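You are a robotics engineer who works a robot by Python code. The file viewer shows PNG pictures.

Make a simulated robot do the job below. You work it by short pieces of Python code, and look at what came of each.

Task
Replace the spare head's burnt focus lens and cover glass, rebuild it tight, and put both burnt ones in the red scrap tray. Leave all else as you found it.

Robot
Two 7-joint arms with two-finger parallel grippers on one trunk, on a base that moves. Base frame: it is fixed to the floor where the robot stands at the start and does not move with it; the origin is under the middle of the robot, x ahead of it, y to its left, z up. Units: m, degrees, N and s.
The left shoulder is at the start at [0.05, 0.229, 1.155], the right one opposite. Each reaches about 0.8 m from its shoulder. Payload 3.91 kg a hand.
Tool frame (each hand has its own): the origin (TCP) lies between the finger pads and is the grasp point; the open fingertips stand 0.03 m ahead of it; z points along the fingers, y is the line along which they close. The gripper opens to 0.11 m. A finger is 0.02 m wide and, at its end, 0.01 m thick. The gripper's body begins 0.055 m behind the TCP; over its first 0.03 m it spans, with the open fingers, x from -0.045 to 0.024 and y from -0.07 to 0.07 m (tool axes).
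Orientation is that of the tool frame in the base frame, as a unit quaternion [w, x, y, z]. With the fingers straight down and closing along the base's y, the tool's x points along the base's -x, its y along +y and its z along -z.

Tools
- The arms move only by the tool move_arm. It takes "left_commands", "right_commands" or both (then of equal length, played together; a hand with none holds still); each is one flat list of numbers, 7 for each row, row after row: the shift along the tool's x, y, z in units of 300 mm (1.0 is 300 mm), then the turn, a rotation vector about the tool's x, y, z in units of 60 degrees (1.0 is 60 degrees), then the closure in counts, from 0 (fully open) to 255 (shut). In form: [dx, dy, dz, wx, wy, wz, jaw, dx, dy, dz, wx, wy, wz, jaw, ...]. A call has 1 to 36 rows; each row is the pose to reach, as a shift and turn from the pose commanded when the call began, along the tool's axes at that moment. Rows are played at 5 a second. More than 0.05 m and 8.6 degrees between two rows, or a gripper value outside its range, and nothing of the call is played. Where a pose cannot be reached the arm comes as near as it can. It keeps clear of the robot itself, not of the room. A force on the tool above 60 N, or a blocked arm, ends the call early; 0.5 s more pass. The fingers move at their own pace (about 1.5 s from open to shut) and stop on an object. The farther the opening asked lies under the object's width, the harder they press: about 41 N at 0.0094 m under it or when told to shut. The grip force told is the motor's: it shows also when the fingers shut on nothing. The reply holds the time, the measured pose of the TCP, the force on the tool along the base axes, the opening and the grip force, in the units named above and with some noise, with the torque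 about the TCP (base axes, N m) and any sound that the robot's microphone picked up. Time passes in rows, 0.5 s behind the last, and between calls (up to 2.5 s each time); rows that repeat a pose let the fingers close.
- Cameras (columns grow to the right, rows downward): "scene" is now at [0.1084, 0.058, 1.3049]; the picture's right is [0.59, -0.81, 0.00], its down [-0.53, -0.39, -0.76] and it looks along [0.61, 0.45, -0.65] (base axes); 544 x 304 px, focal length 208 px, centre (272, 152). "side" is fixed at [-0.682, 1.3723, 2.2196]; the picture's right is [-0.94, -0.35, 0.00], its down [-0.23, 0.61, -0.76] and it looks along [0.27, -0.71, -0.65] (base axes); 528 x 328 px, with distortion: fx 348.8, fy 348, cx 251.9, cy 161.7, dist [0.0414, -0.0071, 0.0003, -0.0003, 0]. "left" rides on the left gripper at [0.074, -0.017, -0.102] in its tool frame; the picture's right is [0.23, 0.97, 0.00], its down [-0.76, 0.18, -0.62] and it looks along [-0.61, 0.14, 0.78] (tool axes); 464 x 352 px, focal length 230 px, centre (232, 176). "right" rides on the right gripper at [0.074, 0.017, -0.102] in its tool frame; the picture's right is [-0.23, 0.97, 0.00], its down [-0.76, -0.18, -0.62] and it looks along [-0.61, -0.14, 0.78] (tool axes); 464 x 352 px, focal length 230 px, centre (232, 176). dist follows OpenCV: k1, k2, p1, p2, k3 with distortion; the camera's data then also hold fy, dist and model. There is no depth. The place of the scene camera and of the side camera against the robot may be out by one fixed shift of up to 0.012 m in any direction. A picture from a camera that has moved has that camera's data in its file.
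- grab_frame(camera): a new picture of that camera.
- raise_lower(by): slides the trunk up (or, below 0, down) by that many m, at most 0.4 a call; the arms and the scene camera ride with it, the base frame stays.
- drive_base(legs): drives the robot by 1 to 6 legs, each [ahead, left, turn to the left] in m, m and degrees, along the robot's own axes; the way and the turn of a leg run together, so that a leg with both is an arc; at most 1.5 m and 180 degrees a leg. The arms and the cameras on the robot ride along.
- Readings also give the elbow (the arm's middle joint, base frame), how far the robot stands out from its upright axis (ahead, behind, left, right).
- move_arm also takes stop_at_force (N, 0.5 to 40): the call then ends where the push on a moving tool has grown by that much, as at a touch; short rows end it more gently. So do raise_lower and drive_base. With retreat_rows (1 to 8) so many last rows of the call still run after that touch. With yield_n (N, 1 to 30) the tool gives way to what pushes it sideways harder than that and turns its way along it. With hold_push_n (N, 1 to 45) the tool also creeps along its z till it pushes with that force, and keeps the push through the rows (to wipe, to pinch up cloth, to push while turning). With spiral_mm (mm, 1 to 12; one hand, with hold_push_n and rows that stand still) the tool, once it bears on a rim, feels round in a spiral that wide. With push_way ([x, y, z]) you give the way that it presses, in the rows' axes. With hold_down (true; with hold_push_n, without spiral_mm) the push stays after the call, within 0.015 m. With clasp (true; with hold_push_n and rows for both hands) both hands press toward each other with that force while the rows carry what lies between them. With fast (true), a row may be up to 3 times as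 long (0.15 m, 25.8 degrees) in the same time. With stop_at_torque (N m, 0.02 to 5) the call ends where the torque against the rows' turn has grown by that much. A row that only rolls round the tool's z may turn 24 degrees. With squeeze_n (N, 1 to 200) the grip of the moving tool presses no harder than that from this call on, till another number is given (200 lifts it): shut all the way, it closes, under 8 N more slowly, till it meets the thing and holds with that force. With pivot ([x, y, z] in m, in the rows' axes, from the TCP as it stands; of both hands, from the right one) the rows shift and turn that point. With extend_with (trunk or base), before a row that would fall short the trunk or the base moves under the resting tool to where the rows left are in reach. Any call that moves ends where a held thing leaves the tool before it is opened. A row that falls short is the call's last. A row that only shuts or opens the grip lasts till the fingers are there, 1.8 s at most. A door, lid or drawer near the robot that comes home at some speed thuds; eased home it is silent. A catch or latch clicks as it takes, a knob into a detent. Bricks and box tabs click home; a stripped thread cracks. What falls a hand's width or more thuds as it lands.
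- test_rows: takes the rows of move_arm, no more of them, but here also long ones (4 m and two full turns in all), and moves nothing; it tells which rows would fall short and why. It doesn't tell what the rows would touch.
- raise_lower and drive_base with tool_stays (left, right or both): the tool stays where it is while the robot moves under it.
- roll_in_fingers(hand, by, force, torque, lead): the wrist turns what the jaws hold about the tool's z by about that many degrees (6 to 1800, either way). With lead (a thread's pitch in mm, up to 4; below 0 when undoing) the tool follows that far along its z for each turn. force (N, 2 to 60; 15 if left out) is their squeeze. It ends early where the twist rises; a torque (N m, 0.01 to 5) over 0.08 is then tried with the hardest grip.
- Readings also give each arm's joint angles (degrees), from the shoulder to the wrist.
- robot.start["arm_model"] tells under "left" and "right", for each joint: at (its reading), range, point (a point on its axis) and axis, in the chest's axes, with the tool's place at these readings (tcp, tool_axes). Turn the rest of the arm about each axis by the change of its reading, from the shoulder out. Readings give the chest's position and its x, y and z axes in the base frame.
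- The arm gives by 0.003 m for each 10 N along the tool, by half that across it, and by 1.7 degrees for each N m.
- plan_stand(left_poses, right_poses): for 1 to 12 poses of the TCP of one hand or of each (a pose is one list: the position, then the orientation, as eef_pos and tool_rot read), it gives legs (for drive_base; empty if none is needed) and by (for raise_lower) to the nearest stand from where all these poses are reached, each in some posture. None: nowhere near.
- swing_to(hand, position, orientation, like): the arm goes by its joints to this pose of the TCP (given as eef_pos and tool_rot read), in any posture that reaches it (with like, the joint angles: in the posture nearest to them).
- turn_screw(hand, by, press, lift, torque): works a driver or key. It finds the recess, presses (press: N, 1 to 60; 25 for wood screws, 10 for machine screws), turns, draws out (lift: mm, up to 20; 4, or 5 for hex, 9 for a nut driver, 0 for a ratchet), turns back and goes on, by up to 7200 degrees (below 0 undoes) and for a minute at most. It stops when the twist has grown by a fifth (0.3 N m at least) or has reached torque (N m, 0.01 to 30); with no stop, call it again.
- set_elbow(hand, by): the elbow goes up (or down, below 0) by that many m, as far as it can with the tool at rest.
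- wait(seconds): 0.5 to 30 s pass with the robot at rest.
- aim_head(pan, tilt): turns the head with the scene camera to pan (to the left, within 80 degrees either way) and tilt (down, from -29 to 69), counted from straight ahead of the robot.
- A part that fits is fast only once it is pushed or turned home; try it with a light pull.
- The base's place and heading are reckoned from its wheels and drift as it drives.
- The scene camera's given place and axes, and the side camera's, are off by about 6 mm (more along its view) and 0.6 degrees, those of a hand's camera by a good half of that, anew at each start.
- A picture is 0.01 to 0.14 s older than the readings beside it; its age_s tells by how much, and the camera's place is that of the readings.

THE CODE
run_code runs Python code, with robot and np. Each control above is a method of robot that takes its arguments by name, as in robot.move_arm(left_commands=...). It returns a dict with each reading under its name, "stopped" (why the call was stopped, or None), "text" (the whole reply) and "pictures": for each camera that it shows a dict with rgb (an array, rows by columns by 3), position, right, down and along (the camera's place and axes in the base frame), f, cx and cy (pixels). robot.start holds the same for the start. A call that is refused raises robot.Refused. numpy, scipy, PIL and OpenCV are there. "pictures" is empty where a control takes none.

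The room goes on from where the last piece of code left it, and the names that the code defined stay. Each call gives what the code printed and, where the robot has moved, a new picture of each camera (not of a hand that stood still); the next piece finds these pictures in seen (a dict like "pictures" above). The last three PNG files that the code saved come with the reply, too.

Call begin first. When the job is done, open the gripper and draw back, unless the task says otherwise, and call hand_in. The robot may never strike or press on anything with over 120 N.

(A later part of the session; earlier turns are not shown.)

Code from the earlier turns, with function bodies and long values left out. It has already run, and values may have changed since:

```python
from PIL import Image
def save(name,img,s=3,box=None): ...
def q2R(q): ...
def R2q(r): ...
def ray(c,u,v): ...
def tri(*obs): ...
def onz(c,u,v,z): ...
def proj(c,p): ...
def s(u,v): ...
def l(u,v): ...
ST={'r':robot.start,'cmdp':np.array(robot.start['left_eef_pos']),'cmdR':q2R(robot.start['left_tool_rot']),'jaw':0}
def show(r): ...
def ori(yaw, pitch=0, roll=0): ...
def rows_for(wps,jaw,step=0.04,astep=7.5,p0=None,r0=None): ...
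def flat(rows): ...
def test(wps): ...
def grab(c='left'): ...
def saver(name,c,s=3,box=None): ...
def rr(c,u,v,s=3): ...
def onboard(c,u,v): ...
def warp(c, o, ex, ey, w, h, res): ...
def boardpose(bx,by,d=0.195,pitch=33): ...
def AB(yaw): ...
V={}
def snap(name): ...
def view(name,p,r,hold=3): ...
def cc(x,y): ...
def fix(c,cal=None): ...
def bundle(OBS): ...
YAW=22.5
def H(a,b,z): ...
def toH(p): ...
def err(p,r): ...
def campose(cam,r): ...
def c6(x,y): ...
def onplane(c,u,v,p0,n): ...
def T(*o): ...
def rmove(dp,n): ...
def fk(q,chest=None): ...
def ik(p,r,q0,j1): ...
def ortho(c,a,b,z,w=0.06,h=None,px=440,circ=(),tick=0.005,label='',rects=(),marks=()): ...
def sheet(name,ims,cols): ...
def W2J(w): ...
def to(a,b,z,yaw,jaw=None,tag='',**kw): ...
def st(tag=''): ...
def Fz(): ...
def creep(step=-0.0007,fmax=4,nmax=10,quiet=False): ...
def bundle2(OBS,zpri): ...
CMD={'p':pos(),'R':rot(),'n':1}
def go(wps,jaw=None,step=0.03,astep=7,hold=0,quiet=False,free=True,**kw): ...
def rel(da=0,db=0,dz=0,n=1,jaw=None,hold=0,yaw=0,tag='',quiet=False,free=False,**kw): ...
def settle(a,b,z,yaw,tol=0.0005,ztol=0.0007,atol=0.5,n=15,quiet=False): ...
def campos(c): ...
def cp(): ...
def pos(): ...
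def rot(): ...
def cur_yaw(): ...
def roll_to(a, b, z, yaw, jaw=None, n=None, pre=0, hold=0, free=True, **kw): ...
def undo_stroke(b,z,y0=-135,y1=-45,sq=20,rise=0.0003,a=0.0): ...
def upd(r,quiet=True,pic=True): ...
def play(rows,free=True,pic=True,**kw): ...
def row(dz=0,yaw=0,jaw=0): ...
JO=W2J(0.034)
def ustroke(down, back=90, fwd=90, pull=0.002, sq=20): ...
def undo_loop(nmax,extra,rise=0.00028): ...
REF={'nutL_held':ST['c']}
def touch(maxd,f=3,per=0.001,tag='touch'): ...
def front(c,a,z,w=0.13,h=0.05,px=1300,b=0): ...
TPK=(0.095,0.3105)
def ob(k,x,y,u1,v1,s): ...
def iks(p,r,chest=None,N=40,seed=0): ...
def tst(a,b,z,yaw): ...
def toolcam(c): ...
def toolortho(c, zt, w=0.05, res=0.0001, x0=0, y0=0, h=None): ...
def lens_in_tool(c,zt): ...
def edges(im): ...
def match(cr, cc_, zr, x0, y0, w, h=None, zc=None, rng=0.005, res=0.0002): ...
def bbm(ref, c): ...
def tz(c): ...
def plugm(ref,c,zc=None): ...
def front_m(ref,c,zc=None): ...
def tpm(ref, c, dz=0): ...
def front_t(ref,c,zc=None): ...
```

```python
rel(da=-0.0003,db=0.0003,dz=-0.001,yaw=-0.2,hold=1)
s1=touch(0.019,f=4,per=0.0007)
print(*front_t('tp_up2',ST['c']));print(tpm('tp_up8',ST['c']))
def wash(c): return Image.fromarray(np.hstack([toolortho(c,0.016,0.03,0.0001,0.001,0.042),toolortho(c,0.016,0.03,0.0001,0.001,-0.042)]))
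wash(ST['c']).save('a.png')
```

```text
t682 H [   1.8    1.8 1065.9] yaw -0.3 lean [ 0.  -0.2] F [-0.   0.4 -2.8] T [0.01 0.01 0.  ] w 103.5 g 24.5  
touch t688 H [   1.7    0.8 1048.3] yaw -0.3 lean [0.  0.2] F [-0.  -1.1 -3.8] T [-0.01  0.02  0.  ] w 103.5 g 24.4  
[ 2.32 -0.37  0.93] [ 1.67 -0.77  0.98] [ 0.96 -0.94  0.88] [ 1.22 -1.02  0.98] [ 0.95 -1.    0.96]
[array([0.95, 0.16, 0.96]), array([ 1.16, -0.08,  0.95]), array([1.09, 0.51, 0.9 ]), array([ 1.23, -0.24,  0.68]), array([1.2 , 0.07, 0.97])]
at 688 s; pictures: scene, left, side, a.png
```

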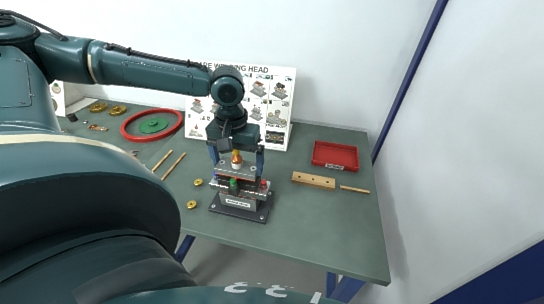

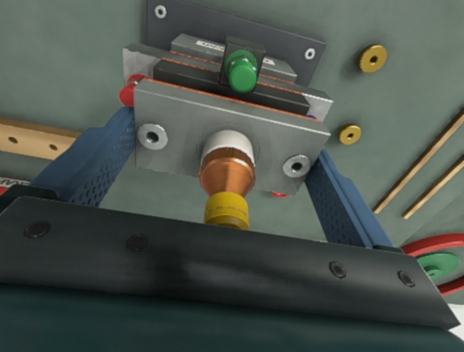

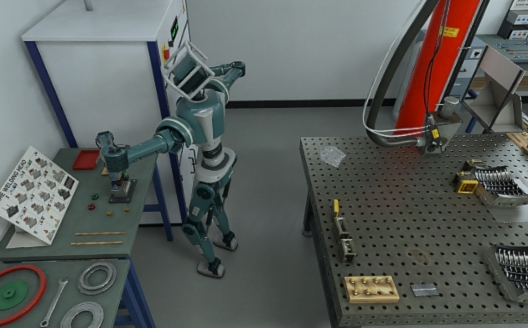

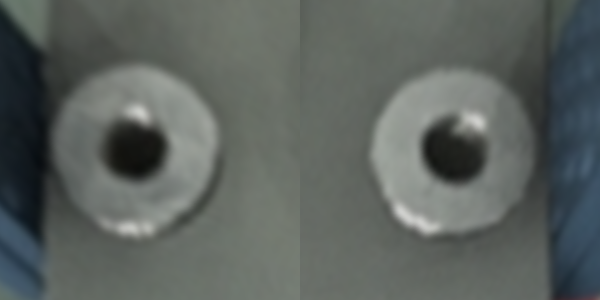

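```python
rel(db=-0.0003,quiet=True)
ims=[]
for i in range(6):
    rel(dz=-0.0015,n=3,hold=1,stop_at_force=4);ims.append(wash(ST['c']))
sheet('a.png',ims,2)
```

```text
t689 H [   2.8   -0.3 1047.1] yaw -0.3 lean [0.1 0. ] F [-0.3 -0.6 -3.3] T [-0.01  0.    0.  ] w 103.5 g 25.0  
 t690 H [   1.4    0.2 1045.9] yaw -0.2 lean [0.1 0.1] F [ 1.3 -0.7 -1.8] T [-0.01 -0.04  0.03] w 103.5 g 24.5  
 t691 H [   2.3    1.  1044.3] yaw -0.3 lean [0.2 0.2] F [ 2.2 -0.1 -2.7] T [-0.03 -0.08  0.02] w 103.5 g 24.9  
 t692 H [   1.3   -0.4 1041.6] yaw -0.3 lean [0.3 0.2] F [ 2.6 -0.4 -2.7] T [-0.02 -0.09  0.04] w 103.5 g 24.4  
 t693 H [   1.5   -0.5 1041. ] yaw -0.3 lean [0.  0.1] F [ 1.2 -1.  -2.1] T [-0.02 -0.05  0.  ] w 103.5 g 24.7  
 t694 H [   1.5    0.6 1038. ] yaw -0.2 lean [-0.1  0.2] F [ 0.6 -0.5 -2.4] T [ 0.01  0.03 -0.02] w 103.5 g 24.4
at 694 s; pictures: scene, left, side, a.png
```

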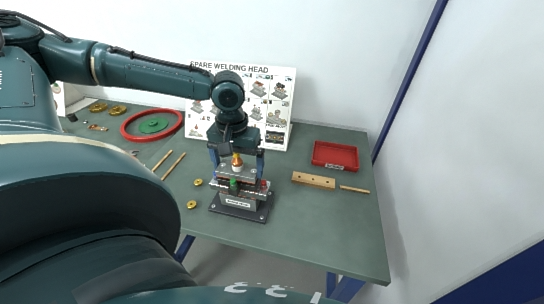

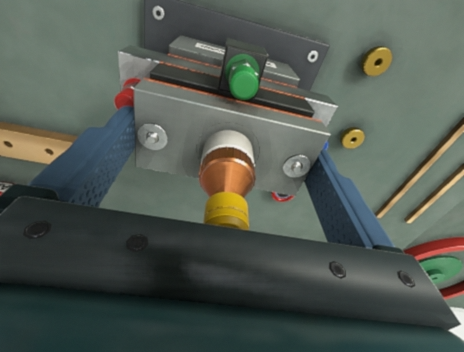

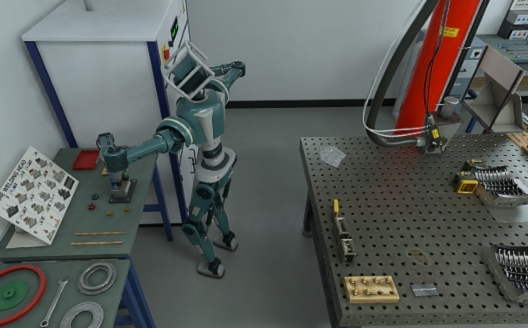

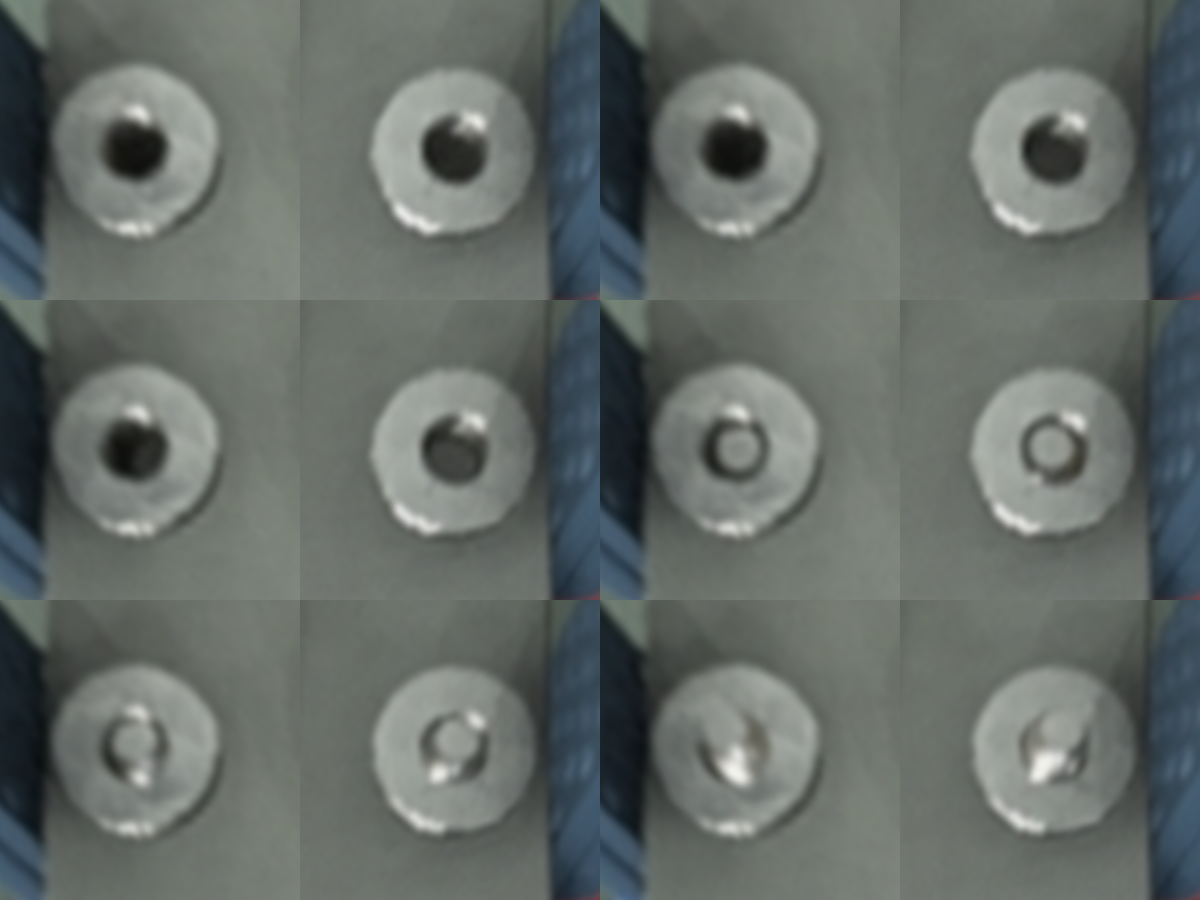

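```python
print(touch(0.014,f=5,per=0.0007))
for i in range(8):
    rel(dz=-0.0007,hold=3)
    if Fz()>6: break
c=snap('tp_back')
print(*front_t('tp_grip',c));print(tpm('tp_grip',c))
sheet('a.png',[Image.fromarray(toolortho(c_,0.017,0.14,0.0002,h=0.12,x0=0.01)) for c_ in [V['tp_grip'],c]],2)
```

```text
touch t699 H [   2.5    1.  1028. ] yaw -0.3 lean [ 0.1 -0.2] F [ 0.4 -0.3 -3.6] T [-0.04  0.03  0.03] w 103.5 g 24.2 stopped in row 20 (left hand): FORCE 
True
 t700 H [   2.5    0.9 1028. ] yaw -0.3 lean [ 0.1 -0.2] F [-0.3  0.6 -0.3] T [-0.02 -0.02 -0.02] w 103.5 g 24.5  
 t701 H [   2.5    0.9 1027.9] yaw -0.3 lean [ 0.1 -0.2] F [ 0.7  0.  -0.4] T [-0.02 -0.04 -0.02] w 103.5 g 24.5  
 t702 H [   2.5    0.9 1027.9] yaw -0.3 lean [ 0.1 -0.3] F [-0.1  1.1  2.7] T [-0.08 -0.   -0.03] w 103.5 g 24.6  
 t702 H [   2.5    0.9 1027.9] yaw -0.3 lean [ 0.1 -0.3] F [-0.2  0.7  5.1] T [-0.    0.07  0.01] w 103.5 g 24.3  
 t703 H [   2.4    0.9 1027.9] yaw -0.3 lean [ 0.2 -0.3] F [2.  2.2 7. ] T [-0.05  0.06  0.  ] w 103.5 g 24.1  
[ 2.07 -0.08  0.95] [ 1.97 -0.11  0.98] [1.38 0.02 0.96] [1.82 0.12 0.98] [1.36 0.2  0.97]
[array([1.23, 0.54, 0.85]), array([ 0.95, -0.21,  0.92]), array([1.12, 0.18, 0.97]), array([ 1.13, -0.13,  0.97]), array([1.22, 0.04, 0.98])]
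at 703 s; pictures: scene, left, side, a.png
```

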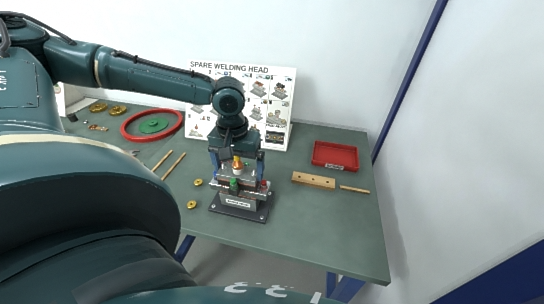

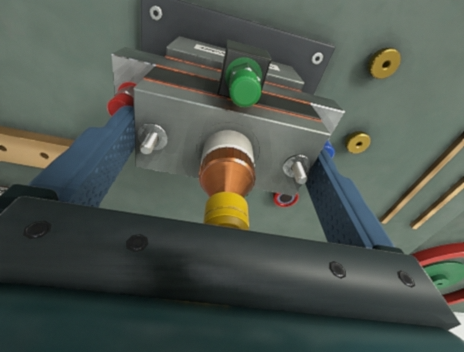

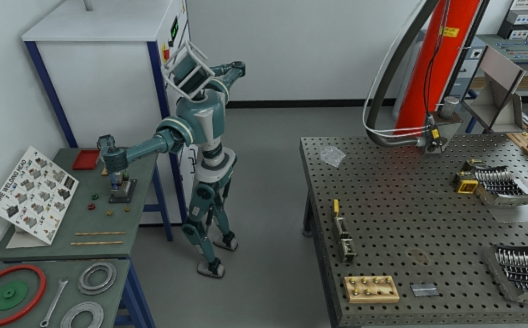

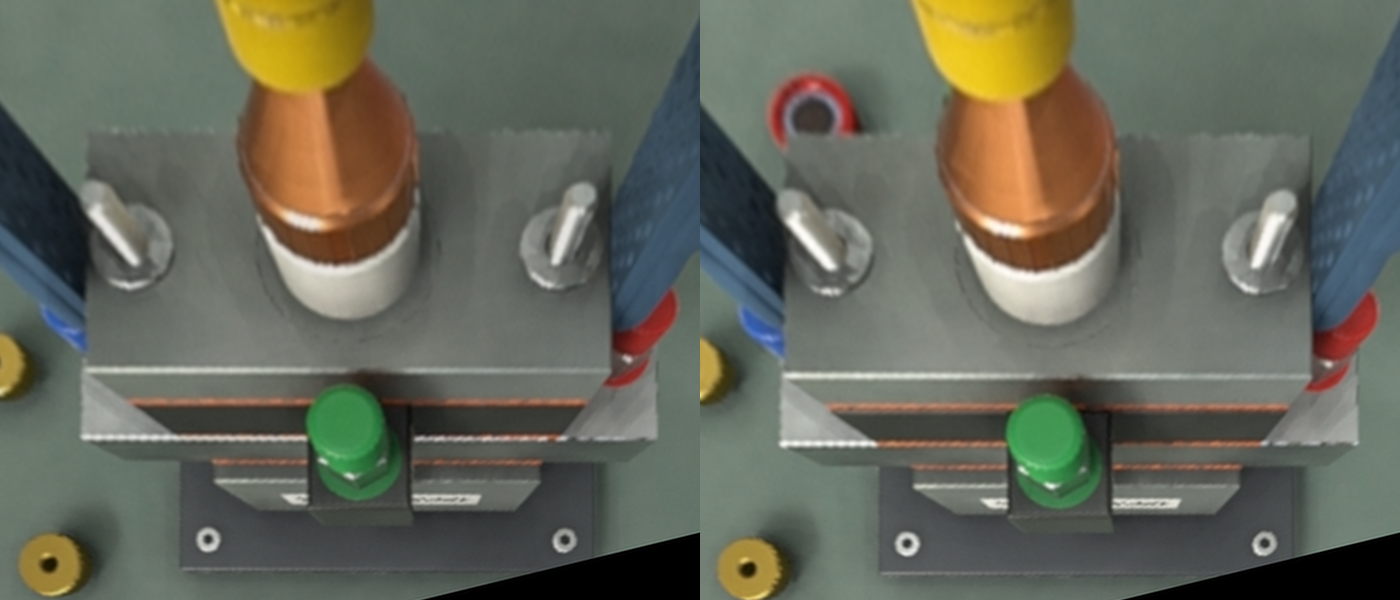

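```python
rel(dz=0.0022,hold=2)
rel(jaw=0,hold=2);CMD['p']=pos();CMD['n']=1
rel(dz=0.02,n=8,stop_at_force=3,free=True)
to(0.001,0,1.125,0,step=0.015)
to(0.03,0.16,1.125,-90,jaw=W2J(0.036))
to(0.0303,0.1593,0.935,-90,step=0.025,hold=1)
def nutm(ref,c,dz=0): return match(ref,c,0.0195,0,0,0.022,zc=0.0195+dz)
e=nutm(REF['nutR_held'],ST['c'],pos()[2]-0.915);print(e)
rel(da=e[1]/1000*0.7,db=e[0]/1000*0.7,dz=0.915-toH(CMD['p'])[2],n=6,hold=1,stop_at_force=3)
print(nutm(REF['nutR_held'],ST['c']))
sheet('a.png',[Image.fromarray(toolortho(c_,0.0195,0.05)) for c_ in [REF['nutR_held'],ST['c']]],2)
```

```text
t704 H [   2.4    1.  1027.9] yaw -0.3 lean [ 0.2 -0.3] F [ 2.9 -1.6 -0.4] T [ 0.01 -0.02 -0.01] w 103.5 g 24.8  
 t706 H [   2.5    1.  1028. ] yaw -0.2 lean [ 0.1 -0.3] F [-0.1  0.3 -0.5] T [-0.01  0.02  0.02] w 110.1 g 0.1  
 t708 H [   1.5    0.7 1047.7] yaw -0.3 lean [ 0.2 -0.2] F [ 1.1 -0.2 -0.5] T [0.03 0.03 0.01] w 110.1 g 0.1  
 t709 H [   0.9   -0.1 1124.2] yaw -0.2 lean [-0.1  0.2] F [-0.9  0.5  0.7] T [-0.04  0.01 -0.01] w 110.1 g 0.0  
 t712 H [  27.8  159.8 1126. ] yaw -89.8 lean [0.2 0.1] F [ 0.7 -0.4 -0.7] T [0.02 0.   0.01] w 36.1 g 0.1  
 t714 H [ 29.9 158.5 934.1] yaw -89.8 lean [-0.   0.2] F [0.1 0.1 0.1] T [-0.    0.07  0.01] w 36.1 g 0.1  
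[1.14 0.47 0.84]
 t716 H [ 29.6 159.3 915.3] yaw -89.8 lean [-0.   0.1] F [-0.3  0.4  0.5] T [ 0.02 -0.04 -0.01] w 36.1 g 0.1  
[0.08 0.35 0.88]
at 716 s; pictures: scene, left, side, a.png
```

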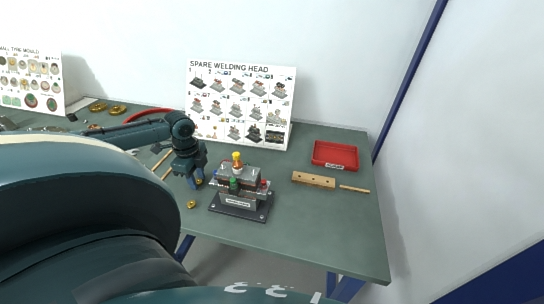

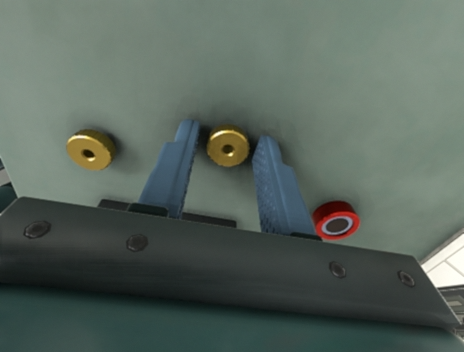

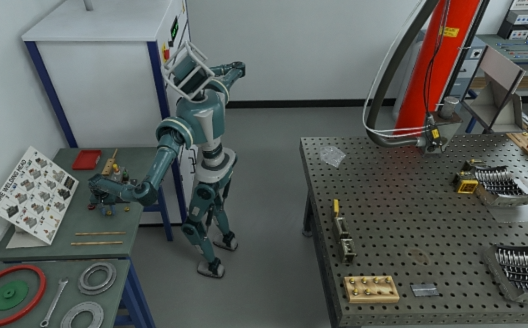

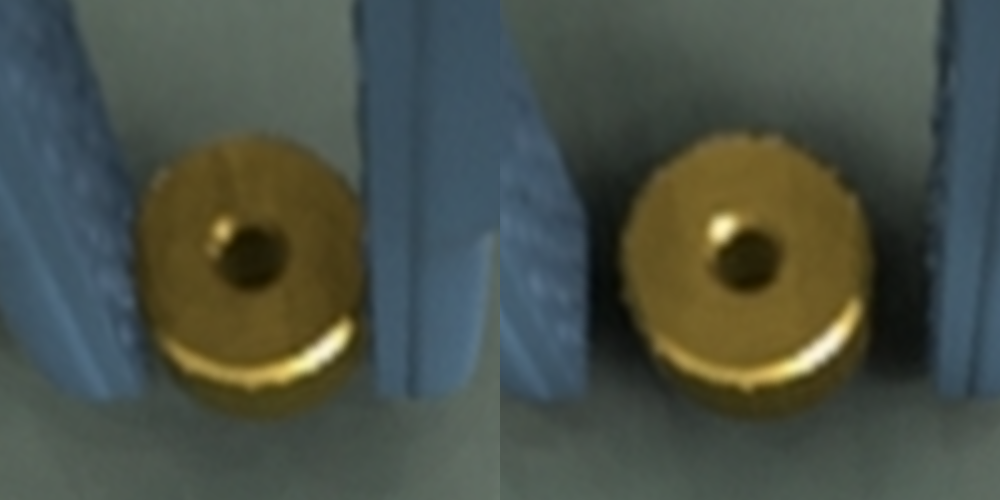

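```python
rel(jaw=255,hold=2,squeeze_n=18,tag='grip');print(nutm(REF['nutR_held'],ST['c']))
rel(dz=0.02,n=3,free=True)
to(0.03,0.162,1.125,-90)
to(0.0,-0.0422,1.125,-60)
to(0.0,-0.0422,1.08,-45,step=0.015,hold=1)
def centre(a,b,z,yaw,n=4):
    # average the readings over a slow last descent, then trim
    es=[];z0=toH(CMD['p'])[2]
    for i in range(n):
        rel(dz=(z-z0)/n,quiet=True,hold=1);es.append(toH(pos())[:2]-[a,b])
    e=np.mean(es,0);print('mean err mm',(e*1000).round(2),(np.std(es,0)*1000).round(2))
    rel(da=-e[0],db=-e[1],hold=1);CMD['p']=H(a,b,toH(CMD['p'])[2])
centre(0.0,-0.0422,1.068,-45)
print(touch(0.02,f=3,per=0.0007))
c=snap('nR_on');saver('a.png',c,6,(140,60,330,220));print(nutm(REF['nutR_held'],c))
```

```text
grip t718 H [ 29.7 159.2 914.8] yaw -89.8 lean [-0.  0.] F [ 0.3 -0.2 -0.3] T [ 0.04 -0.02 -0.02] w 23.6 g 15.8  
[-0.28  0.06  0.93]
 t719 H [ 29.3 158.8 933.3] yaw -89.7 lean [-0.   0.1] F [ 0.3  0.2 -1.1] T [-0.01  0.01  0.01] w 23.6 g 15.6  
 t721 H [  30.2  160.8 1124.6] yaw -89.7 lean [-0.1  0. ] F [ 1.1 -0.7 -0.4] T [-0.02  0.01  0.01] w 23.6 g 15.5  
 t723 H [  -1.2  -43.1 1123.8] yaw -59.9 lean [ 0.1 -0.2] F [ 0.8  0.5 -0.1] T [ 0.01 -0.    0.01] w 23.6 g 15.7  
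 t724 H [  -0.4  -43.3 1078.9] yaw -45.2 lean [-0.1  0.1] F [ 0.2 -0.4 -0.5] T [-0.04 -0.01 -0.01] w 23.6 g 15.6  
mean err mm [ 0.07 -0.1 ] [0.61 0.42]
 t726 H [   0.7  -42.9 1069.1] yaw -45.2 lean [-0.1  0.1] F [-0.6  0.6 -0.9] T [ 0.01 -0.   -0.01] w 23.6 g 15.3  
touch t732 H [   0.   -41.7 1052.5] yaw -45.1 lean [-0.2  0. ] F [-3.4 -0.7  0.3] T [ 0.03 -0.    0.02] w 23.6 g 15.1 stopped in row 25 (left hand): FORCE 
True
[-0.02 -0.11  0.77]
at 732 s; pictures: scene, left, side, a.png
```

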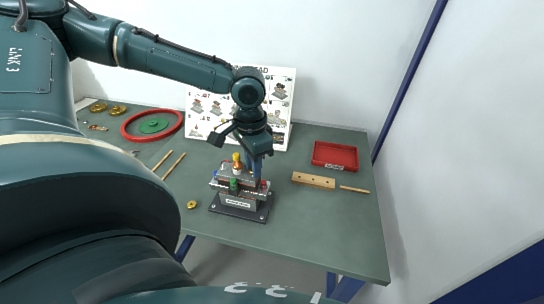

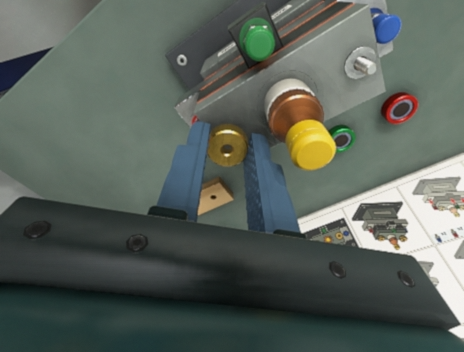

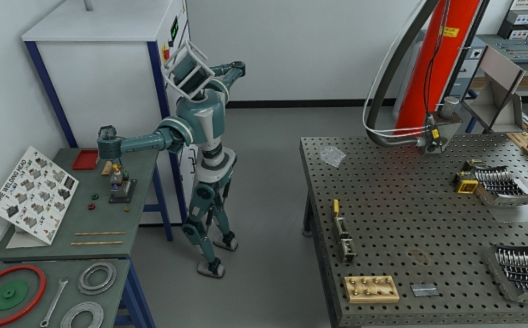

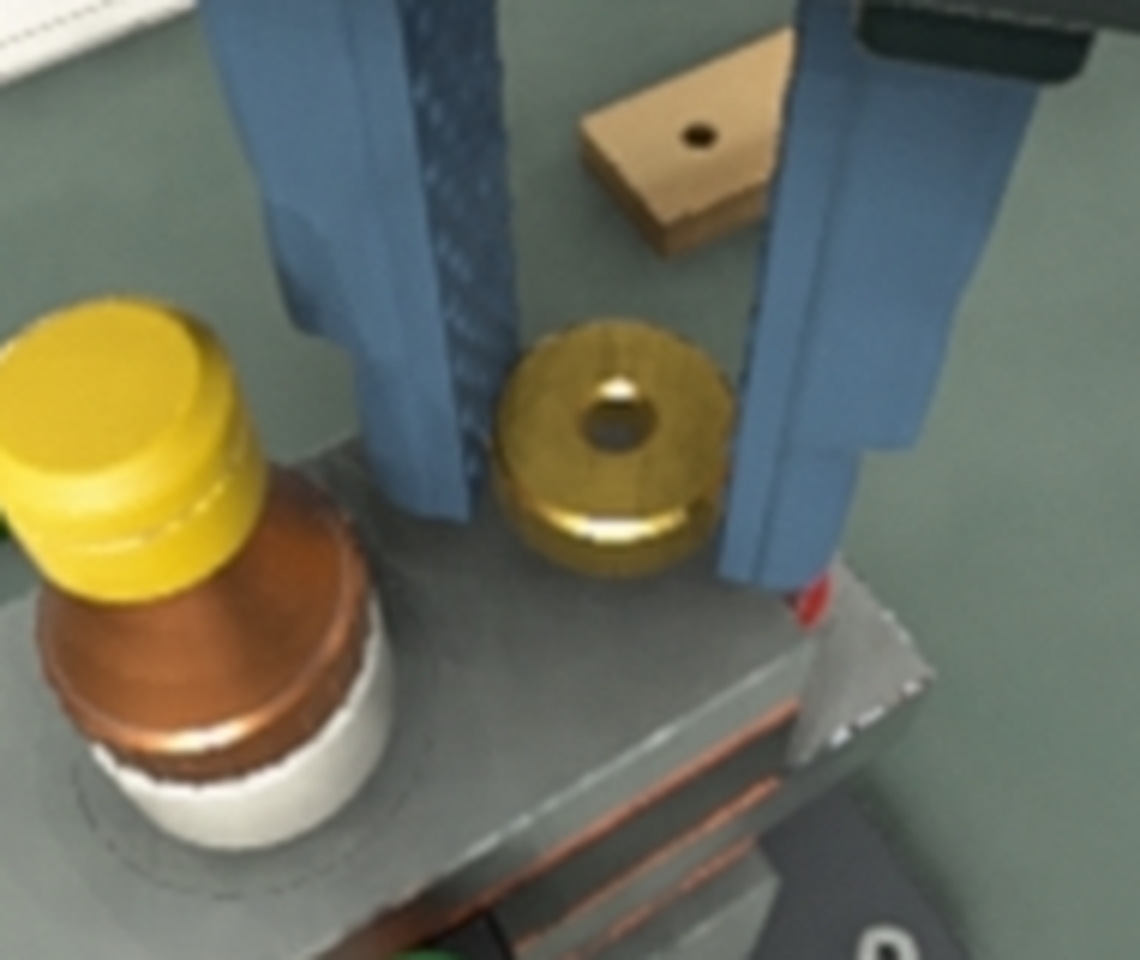

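```python
def push_to(f,step=0.0005,nmax=6):
    d=0
    for i in range(nmax):
        if Fz()>=f: break
        rel(dz=-step,hold=2,quiet=True);d+=step
    return d
def cw(ang=90,tq=0.12,n=8):
    y0=cur_yaw()
    rows=[row(0,-ang*(i+1)/n,255) for i in range(n)]+[row(0,-ang,255)]*2
    play(rows,free=False,stop_at_torque=tq);st('cw');return y0-cur_yaw()
def regrip(back,up=0.001,down=0.0013,sq=18):
    rows=[row(up,0,255),row(up,0,JO)];n=int(np.ceil(back/23))
    rows+=[row(up,back*(i+1)/n,JO) for i in range(n)]+[row(up,back,JO),row(up,back,255),row(up-down,back,255),row(up-down,back,255)]
    play(rows,free=False,squeeze_n=sq)
rel(da=-0.0004,quiet=True)
push_to(2.5);st()
tot=cw()
for i in range(3):
    regrip(90);tot+=cw()
print(tot)
rel(dz=0.0035,n=2,hold=3,tag='pull')
```

```text
t735 H [  -0.8  -41.9 1051.1] yaw -45.2 lean [-0.1  0.2] F [1.5 3.6 4.1] T [0.02 0.04 0.02] w 23.6 g 16.1  
cw t737 H [  -0.1  -42.5 1051.9] yaw -135.0 lean [0.2 0.1] F [2.2 0.3 3.9] T [0.01 0.03 0.06] w 23.6 g 15.4  
cw t742 H [   0.   -42.1 1049.7] yaw -135.3 lean [0.2 0.4] F [2.5 1.1 2.9] T [0.05 0.02 0.05] w 23.6 g 15.7  
cw t748 H [  -1.5  -42.1 1048. ] yaw -135.2 lean [0.1 0.1] F [ 3.9 -0.4  1. ] T [-0.   -0.03  0.01] w 23.6 g 15.0  
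cw t753 H [  -0.3  -41.8 1049. ] yaw -135.2 lean [0.2 0.2] F [ 3.1 -0.4  0.9] T [ 0.01  0.02 -0.04] w 23.6 g 15.2  
360.6951717396065
pull t754 H [   0.1  -41.9 1049.1] yaw -135.2 lean [-0.1  0.1] F [ 1.1 -4.  -8. ] T [-0.04 -0.05  0.03] w 23.6 g 15.7
at 754 s; pictures: scene, left, side
```

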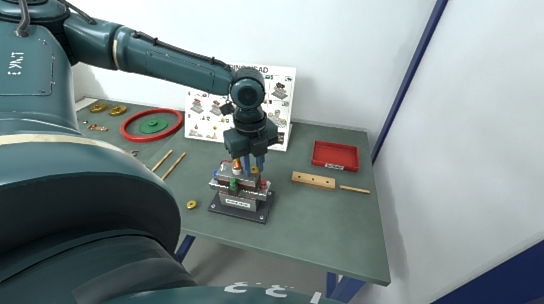

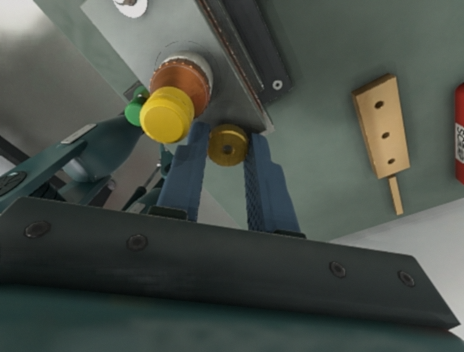

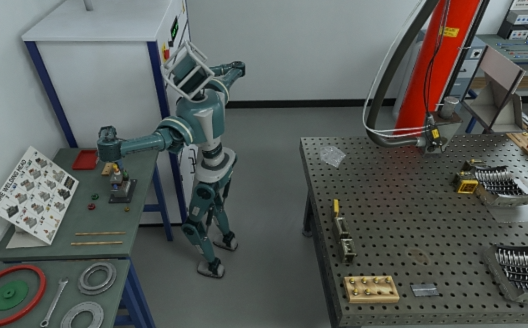

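```python
rel(da=0.0003,dz=-0.0027,hold=1)
for i in range(10):
    regrip(90,up=0.0,down=0.0002);a_=cw();tot+=a_
    if ST['r']['stopped']: break
print(tot);totR=tot
saver('a.png',ST['c'],6,(140,60,330,220))
```

```text
t755 H [   0.1  -41.9 1049.1] yaw -135.1 lean [-0.1  0.1] F [ 0.1 -0.9  0.8] T [-0.07 -0.   -0.04] w 23.6 g 15.1  
cw t761 H [   0.1  -41.5 1050.9] yaw -135.2 lean [-0.  -0.1] F [ 0.3 -1.7  1.3] T [-0.    0.07  0.02] w 23.6 g 15.0  
cw t767 H [  -0.3  -42.3 1048.8] yaw -134.9 lean [0.1 0.2] F [-1.4 -0.9 -2.8] T [ 0.01 -0.04 -0.01] w 23.6 g 15.2  
cw t773 H [   0.4  -42.3 1049.5] yaw -135.1 lean [ 0.2 -0. ] F [-0.1 -0.5 -0.4] T [ 0.   -0.04  0.01] w 23.6 g 14.9  
cw t778 H [  -0.2  -42.8 1048.8] yaw -135.1 lean [0.  0.2] F [ 0.6 -0.5 -0.8] T [-0.04  0.02  0.03] w 23.6 g 14.7  
cw t783 H [  -0.4  -42.7 1048.5] yaw -135.3 lean [0.1 0.1] F [ 0.8 -2.4 -0.4] T [-0.01  0.03 -0.04] w 23.6 g 15.3  
cw t789 H [  -0.8  -42.5 1048.9] yaw -135.2 lean [-0.1  0.2] F [ 0.8 -2.8  0.5] T [0.02 0.06 0.  ] w 23.6 g 15.3  
cw t794 H [   0.   -41.5 1048.6] yaw -135.2 lean [0.  0.2] F [-0.8  0.8  2.8] T [-0.03  0.03  0.05] w 23.6 g 15.0  
cw t799 H [  -1.1  -42.9 1048.2] yaw -135.3 lean [ 0.  -0.2] F [-1.4 -0.6  3.5] T [-0.02 -0.01  0.03] w 23.6 g 15.1  
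cw t805 H [   0.2  -42.3 1048.1] yaw -135.2 lean [0. 0.] F [-0.5  3.5  0.7] T [-0.02 -0.01  0.03] w 23.6 g 14.8  
cw t810 H [   0.5  -41.7 1046.9] yaw -135.1 lean [-0.3  0.3] F [-0.3  3.   0.3] T [ 0.01 -0.03  0.08] w 23.6 g 15.5  
1263.03176497913
at 810 s; pictures: scene, side, a.png
```

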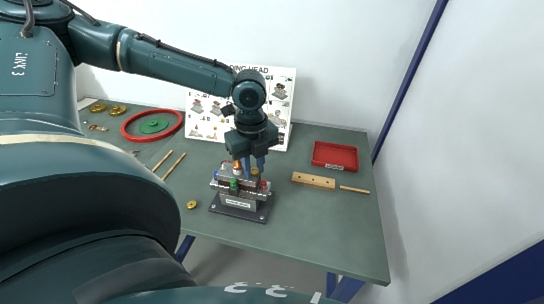

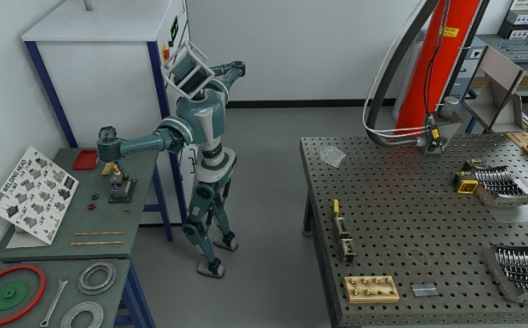

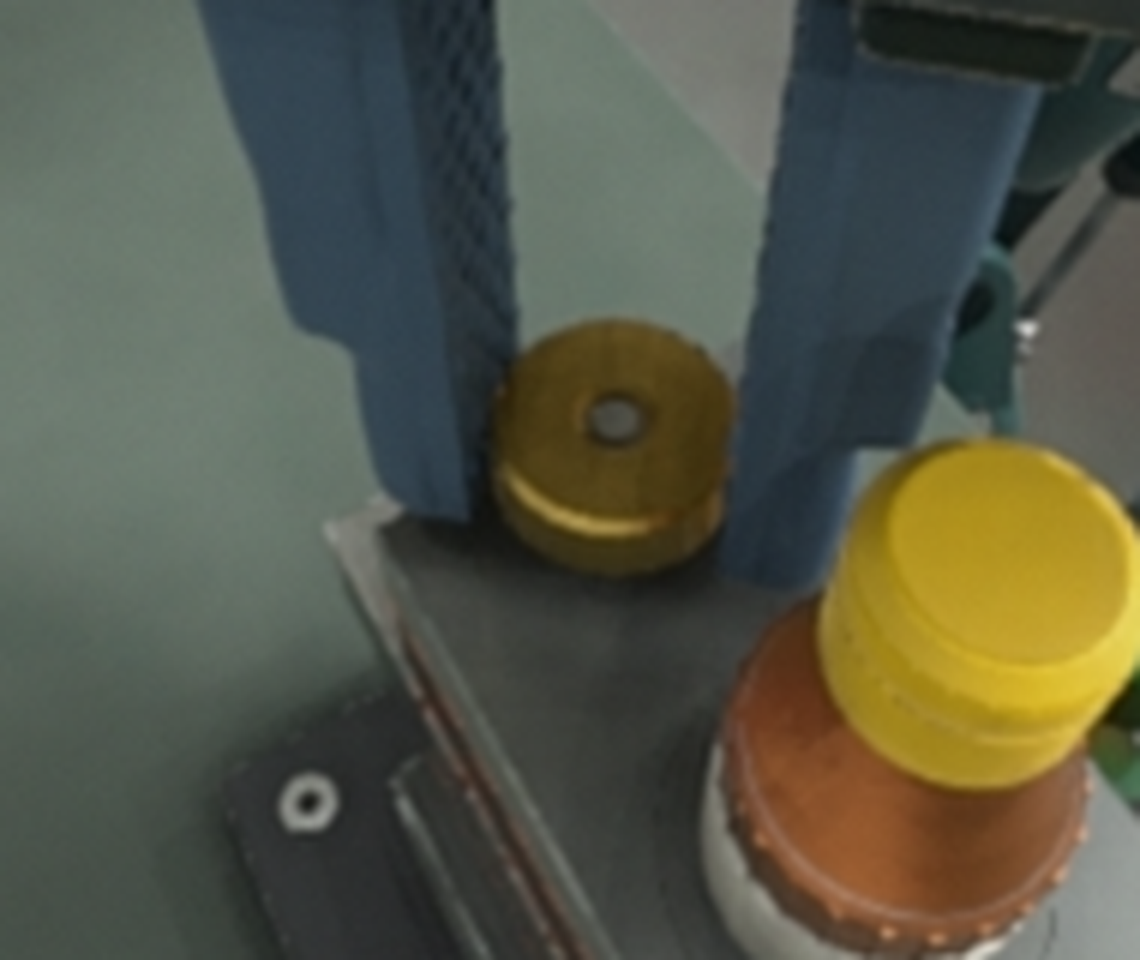

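```python
rel(jaw=JO,hold=1);rel(yaw=45,n=2,free=True)
to(0,-0.0422,1.125,-90,step=0.015)
to(-0.051,0.1365,1.125,-90,jaw=W2J(0.036),hold=1)
to(-0.051,0.1365,0.935,-90,step=0.02,hold=1,stop_at_force=5)
e=nutm(REF['nutL_held'],ST['c'],pos()[2]-0.9148);print(e)
rel(da=e[1]/1000*0.7,db=e[0]/1000*0.7,dz=0.9148-toH(CMD['p'])[2],n=6,hold=1,stop_at_force=3)
print(nutm(REF['nutL_held'],ST['c']))
sheet('a.png',[Image.fromarray(toolortho(c_,0.0195,0.05)) for c_ in [REF['nutL_held'],ST['c']]],2)
```

```text
t811 H [  -0.5  -43.2 1047.7] yaw -135.1 lean [-0.3  0.3] F [ 0.3  0.2 -0.4] T [ 0.01 -0.03 -0.01] w 33.8 g 0.0  
 t812 H [   0.   -42.2 1048. ] yaw -89.9 lean [-0.1  0.1] F [0.2 0.  0.7] T [0.02 0.   0.02] w 33.8 g 0.1  
 t813 H [  -1.   -42.6 1125.8] yaw -90.1 lean [-0.   0.2] F [-0.3  0.7 -0.5] T [ 0.01 -0.01 -0.02] w 33.8 g 0.0  
 t815 H [ -50.1  137.3 1126.9] yaw -90.0 lean [ 0. -0.] F [-0.   0.2 -1.4] T [ 0.04  0.02 -0.01] w 35.7 g 0.1  
 t823 H [-51.9 137.7 933.2] yaw -90.1 lean [-0.1  0.2] F [-0.4  0.5 -0.6] T [0.01 0.04 0.03] w 35.7 g 0.0  
[-0.99  1.07  0.83]
 t825 H [-50.  135.1 912.8] yaw -90.1 lean [-0.   0.1] F [-0.8 -0.1 -0.2] T [-0.03  0.01  0.02] w 35.7 g 0.1  
[-0.97 -0.07  0.87]
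at 825 s; pictures: scene, left, side, a.png
```

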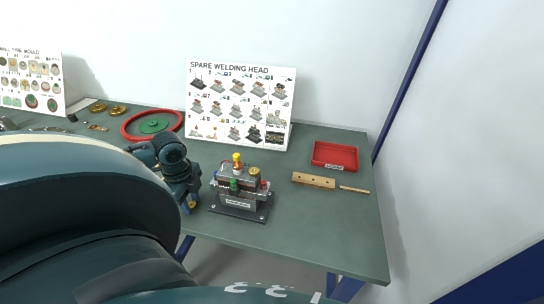

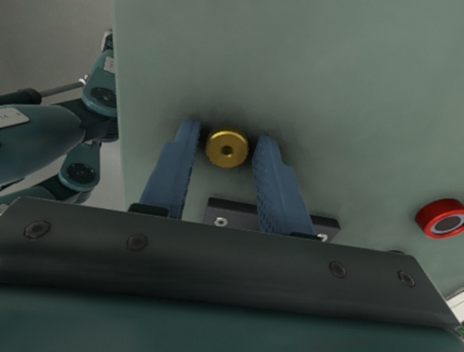

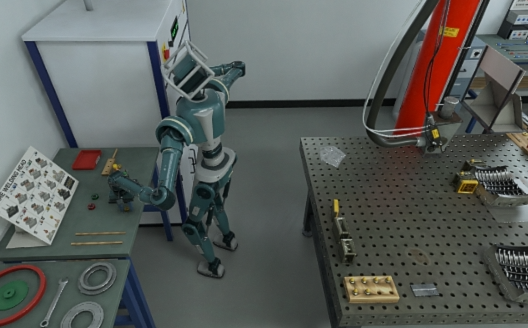

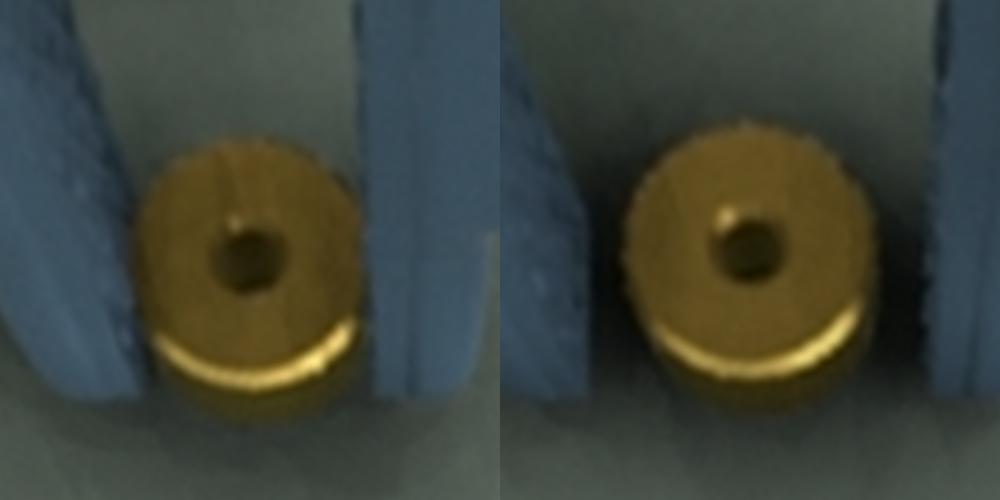

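```python
rel(dz=0.0013,hold=1);print(nutm(REF['nutL_held'],ST['c']))
rel(jaw=255,hold=2,squeeze_n=18,tag='grip');print(nutm(REF['nutL_held'],ST['c']))
rel(dz=0.02,db=0.002,n=3,free=True)
to(-0.051,0.139,1.10,-90)
to(0.0,0.042,1.10,-60)
to(0.0,0.042,1.08,-45,step=0.015,hold=1)
centre(0.0002,0.042,1.068,-45)
print(touch(0.02,f=3,per=0.0007))
c=snap('nL_on');saver('a.png',c,6,(140,60,330,220));print(nutm(REF['nutL_held'],c))
```

```text
t826 H [-49.8 134.8 914.4] yaw -90.0 lean [-0.1  0.1] F [ 0.1 -0.9 -0.5] T [ 0.04 -0.01  0.01] w 35.7 g 0.1  
[ 0.51 -0.5   0.87]
grip t827 H [-49.9 134.8 914.5] yaw -90.0 lean [-0.1  0.1] F [ 0.1  0.5 -0.2] T [0.01 0.01 0.  ] w 23.3 g 15.9  
[0.59 0.02 0.93]
 t828 H [-49.5 137.9 935.2] yaw -90.2 lean [0.  0.2] F [ 0.3  0.4 -0.6] T [-0.01  0.    0.01] w 23.3 g 15.5  
 t830 H [ -50.   140.6 1099.6] yaw -89.9 lean [-0.1  0.2] F [ 0.6  0.2 -0.2] T [ 0.01 -0.01  0.  ] w 23.3 g 15.9  
 t831 H [  -0.3   39.5 1100.6] yaw -60.0 lean [ 0.  -0.3] F [-0.7  0.6 -0.7] T [-0.01 -0.02  0.01] w 23.3 g 15.8  
 t832 H [   0.1   41.4 1079.2] yaw -45.1 lean [ 0.2 -0.3] F [-1.   0.2 -0.4] T [ 0.03 -0.    0.  ] w 23.3 g 15.7  
mean err mm [-0.63 -0.46] [0.89 0.68]
 t835 H [   0.9   41.  1067.5] yaw -45.1 lean [ 0.1 -0.3] F [-0.4 -0.2 -1. ] T [-0.01  0.01  0.01] w 23.3 g 15.8  
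touch t839 H [   0.1   42.7 1056.8] yaw -45.2 lean [ 0.2 -0.6] F [ 1.5 -2.5 -2. ] T [-0.1  -0.04  0.01] w 23.3 g 15.6 stopped in row 19 (left hand): FORCE 
True
[ 0.66 -0.06  0.79]
at 839 s; pictures: scene, left, side, a.png
```

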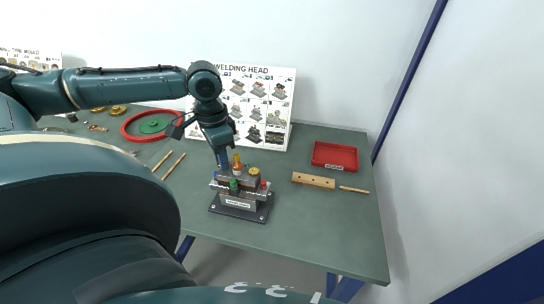

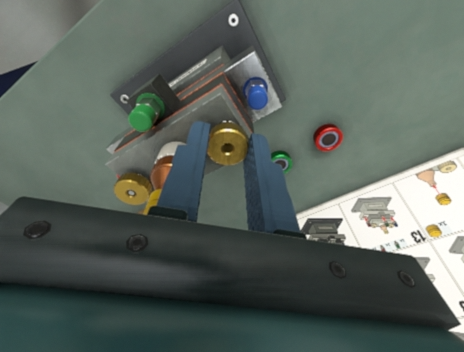

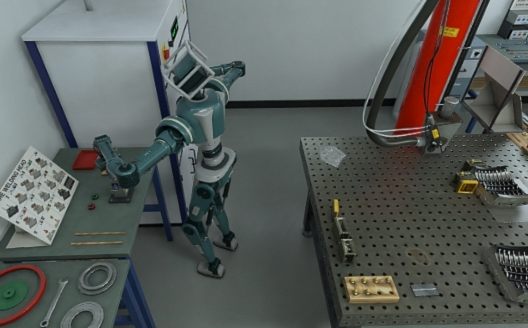

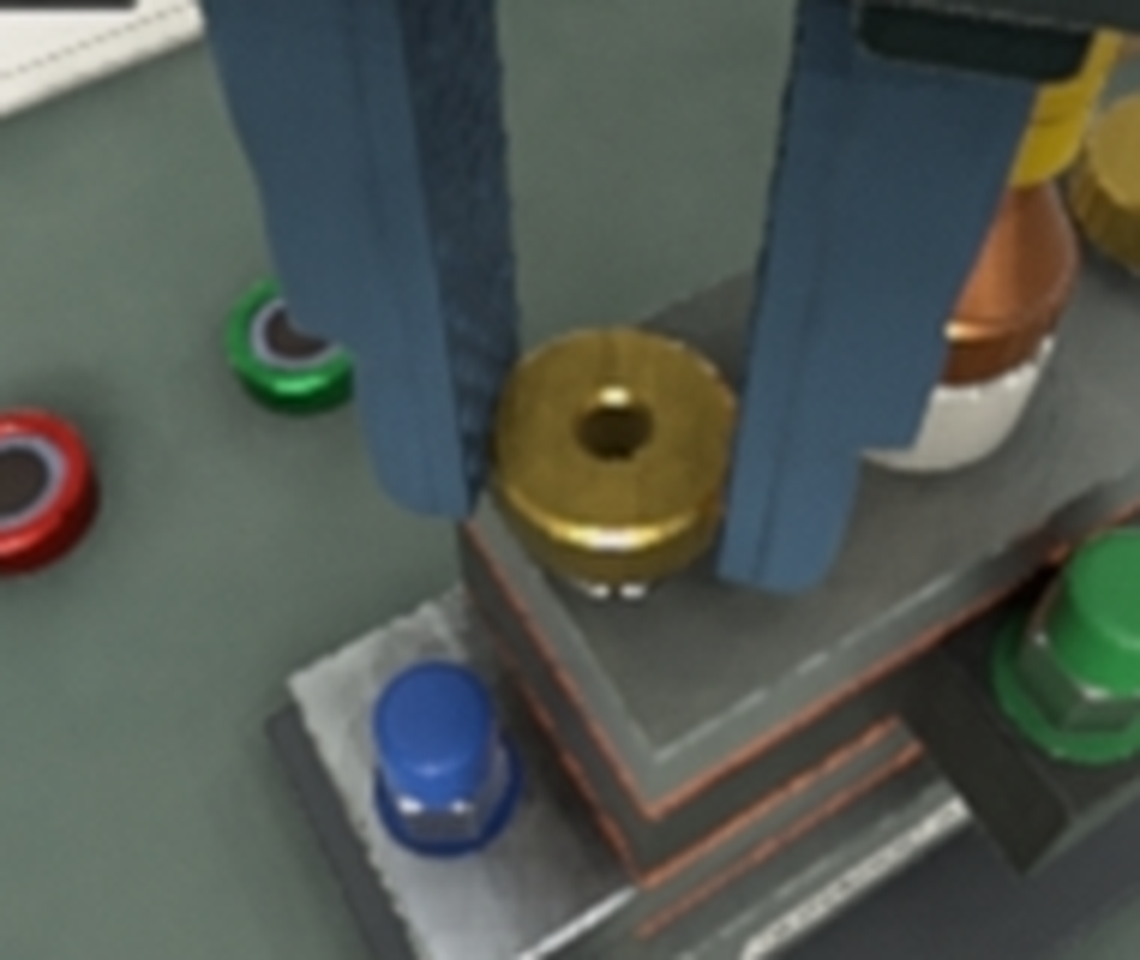

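```python
z_=toH(CMD['p'])[2]
go([(H(0.0005,0.0415,z_),ori(YAW-45))],free=False,hold=2)
print(touch(0.008,f=4,per=0.0007))
push_to(2.5);st()
```

```text
t840 H [   1.    40.6 1055.7] yaw -44.6 lean [-0.1  0.4] F [-0.1  0.3 -1. ] T [-0.01  0.03  0.02] w 23.3 g 15.4  
touch t843 H [   0.9   41.6 1051.6] yaw -44.7 lean [0.  0.5] F [-0.9 -0.4  1. ] T [ 0.04 -0.02  0.03] w 23.3 g 15.3 stopped in row 11 (left hand): FORCE 
True
 t843 H [   0.9   41.6 1051.6] yaw -44.7 lean [0.1 0.6] F [0.7 3.4 3.2] T [0.1  0.   0.01] w 23.3 g 15.6
at 843 s; pictures: scene, left, side
```

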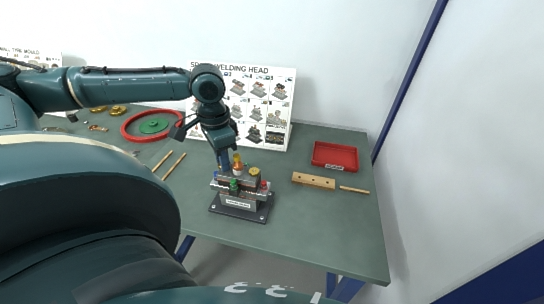

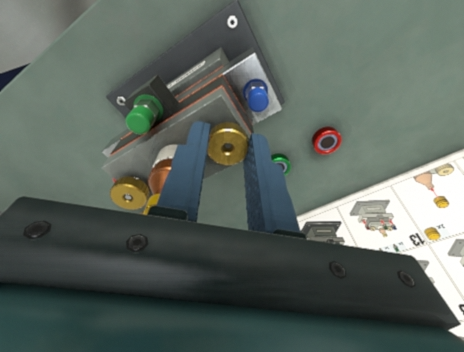

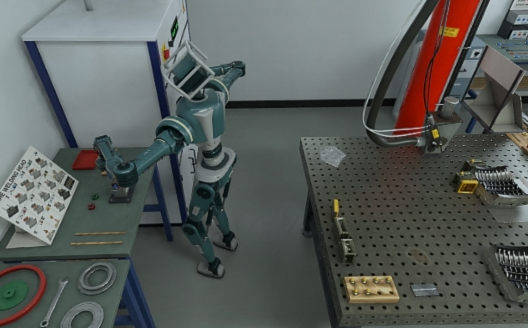

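```python
def level(g=0.8):
    z=rot().as_matrix()[:,2];w=np.cross(z,[0,0,-1.])*g
    wt=np.degrees(CMD['R'].inv().apply(w))/60
    play([[0,0,0]+list(wt)+[ST['jaw']]]*3,free=False);CMD['R']=ori(YAW+cur_yaw());st('level')
level()
push_to(2.0)
tot=cw()
for i in range(3):
    regrip(90);tot+=cw()
print(tot)
rel(dz=0.0035,n=2,hold=3,tag='pull')
```

```text
level t844 H [   0.9   40.8 1051.2] yaw -44.6 lean [-0.   0.2] F [1.  3.5 2.4] T [ 0.15 -0.08  0.  ] w 23.3 g 15.7  
cw t846 H [   0.1   41.  1049.8] yaw -134.7 lean [-0.4  0.4] F [-3.3  4.9  2. ] T [ 0.04 -0.03 -0.01] w 23.4 g 16.4  
cw t852 H [  -1.2   40.8 1052.2] yaw -134.9 lean [-0.3  0.3] F [-1.9  2.1  3.8] T [0.16 0.08 0.05] w 23.4 g 15.0  
cw t857 H [  -0.9   40.1 1050.9] yaw -134.9 lean [-0.   0.3] F [-2.6  0.8  4.9] T [ 0.01  0.03 -0.04] w 23.3 g 15.3  
cw t862 H [  -0.3   40.8 1050.2] yaw -134.8 lean [-0.2  0.4] F [-3.3  3.1  3. ] T [-0.05  0.06  0.  ] w 23.3 g 15.1  
360.79953405719436
pull t863 H [  -0.3   41.  1050.2] yaw -134.8 lean [-0.3  0.4] F [-2.3  1.8 -7.5] T [0.02 0.   0.  ] w 23.3 g 16.0
at 863 s; pictures: scene, left, side
```

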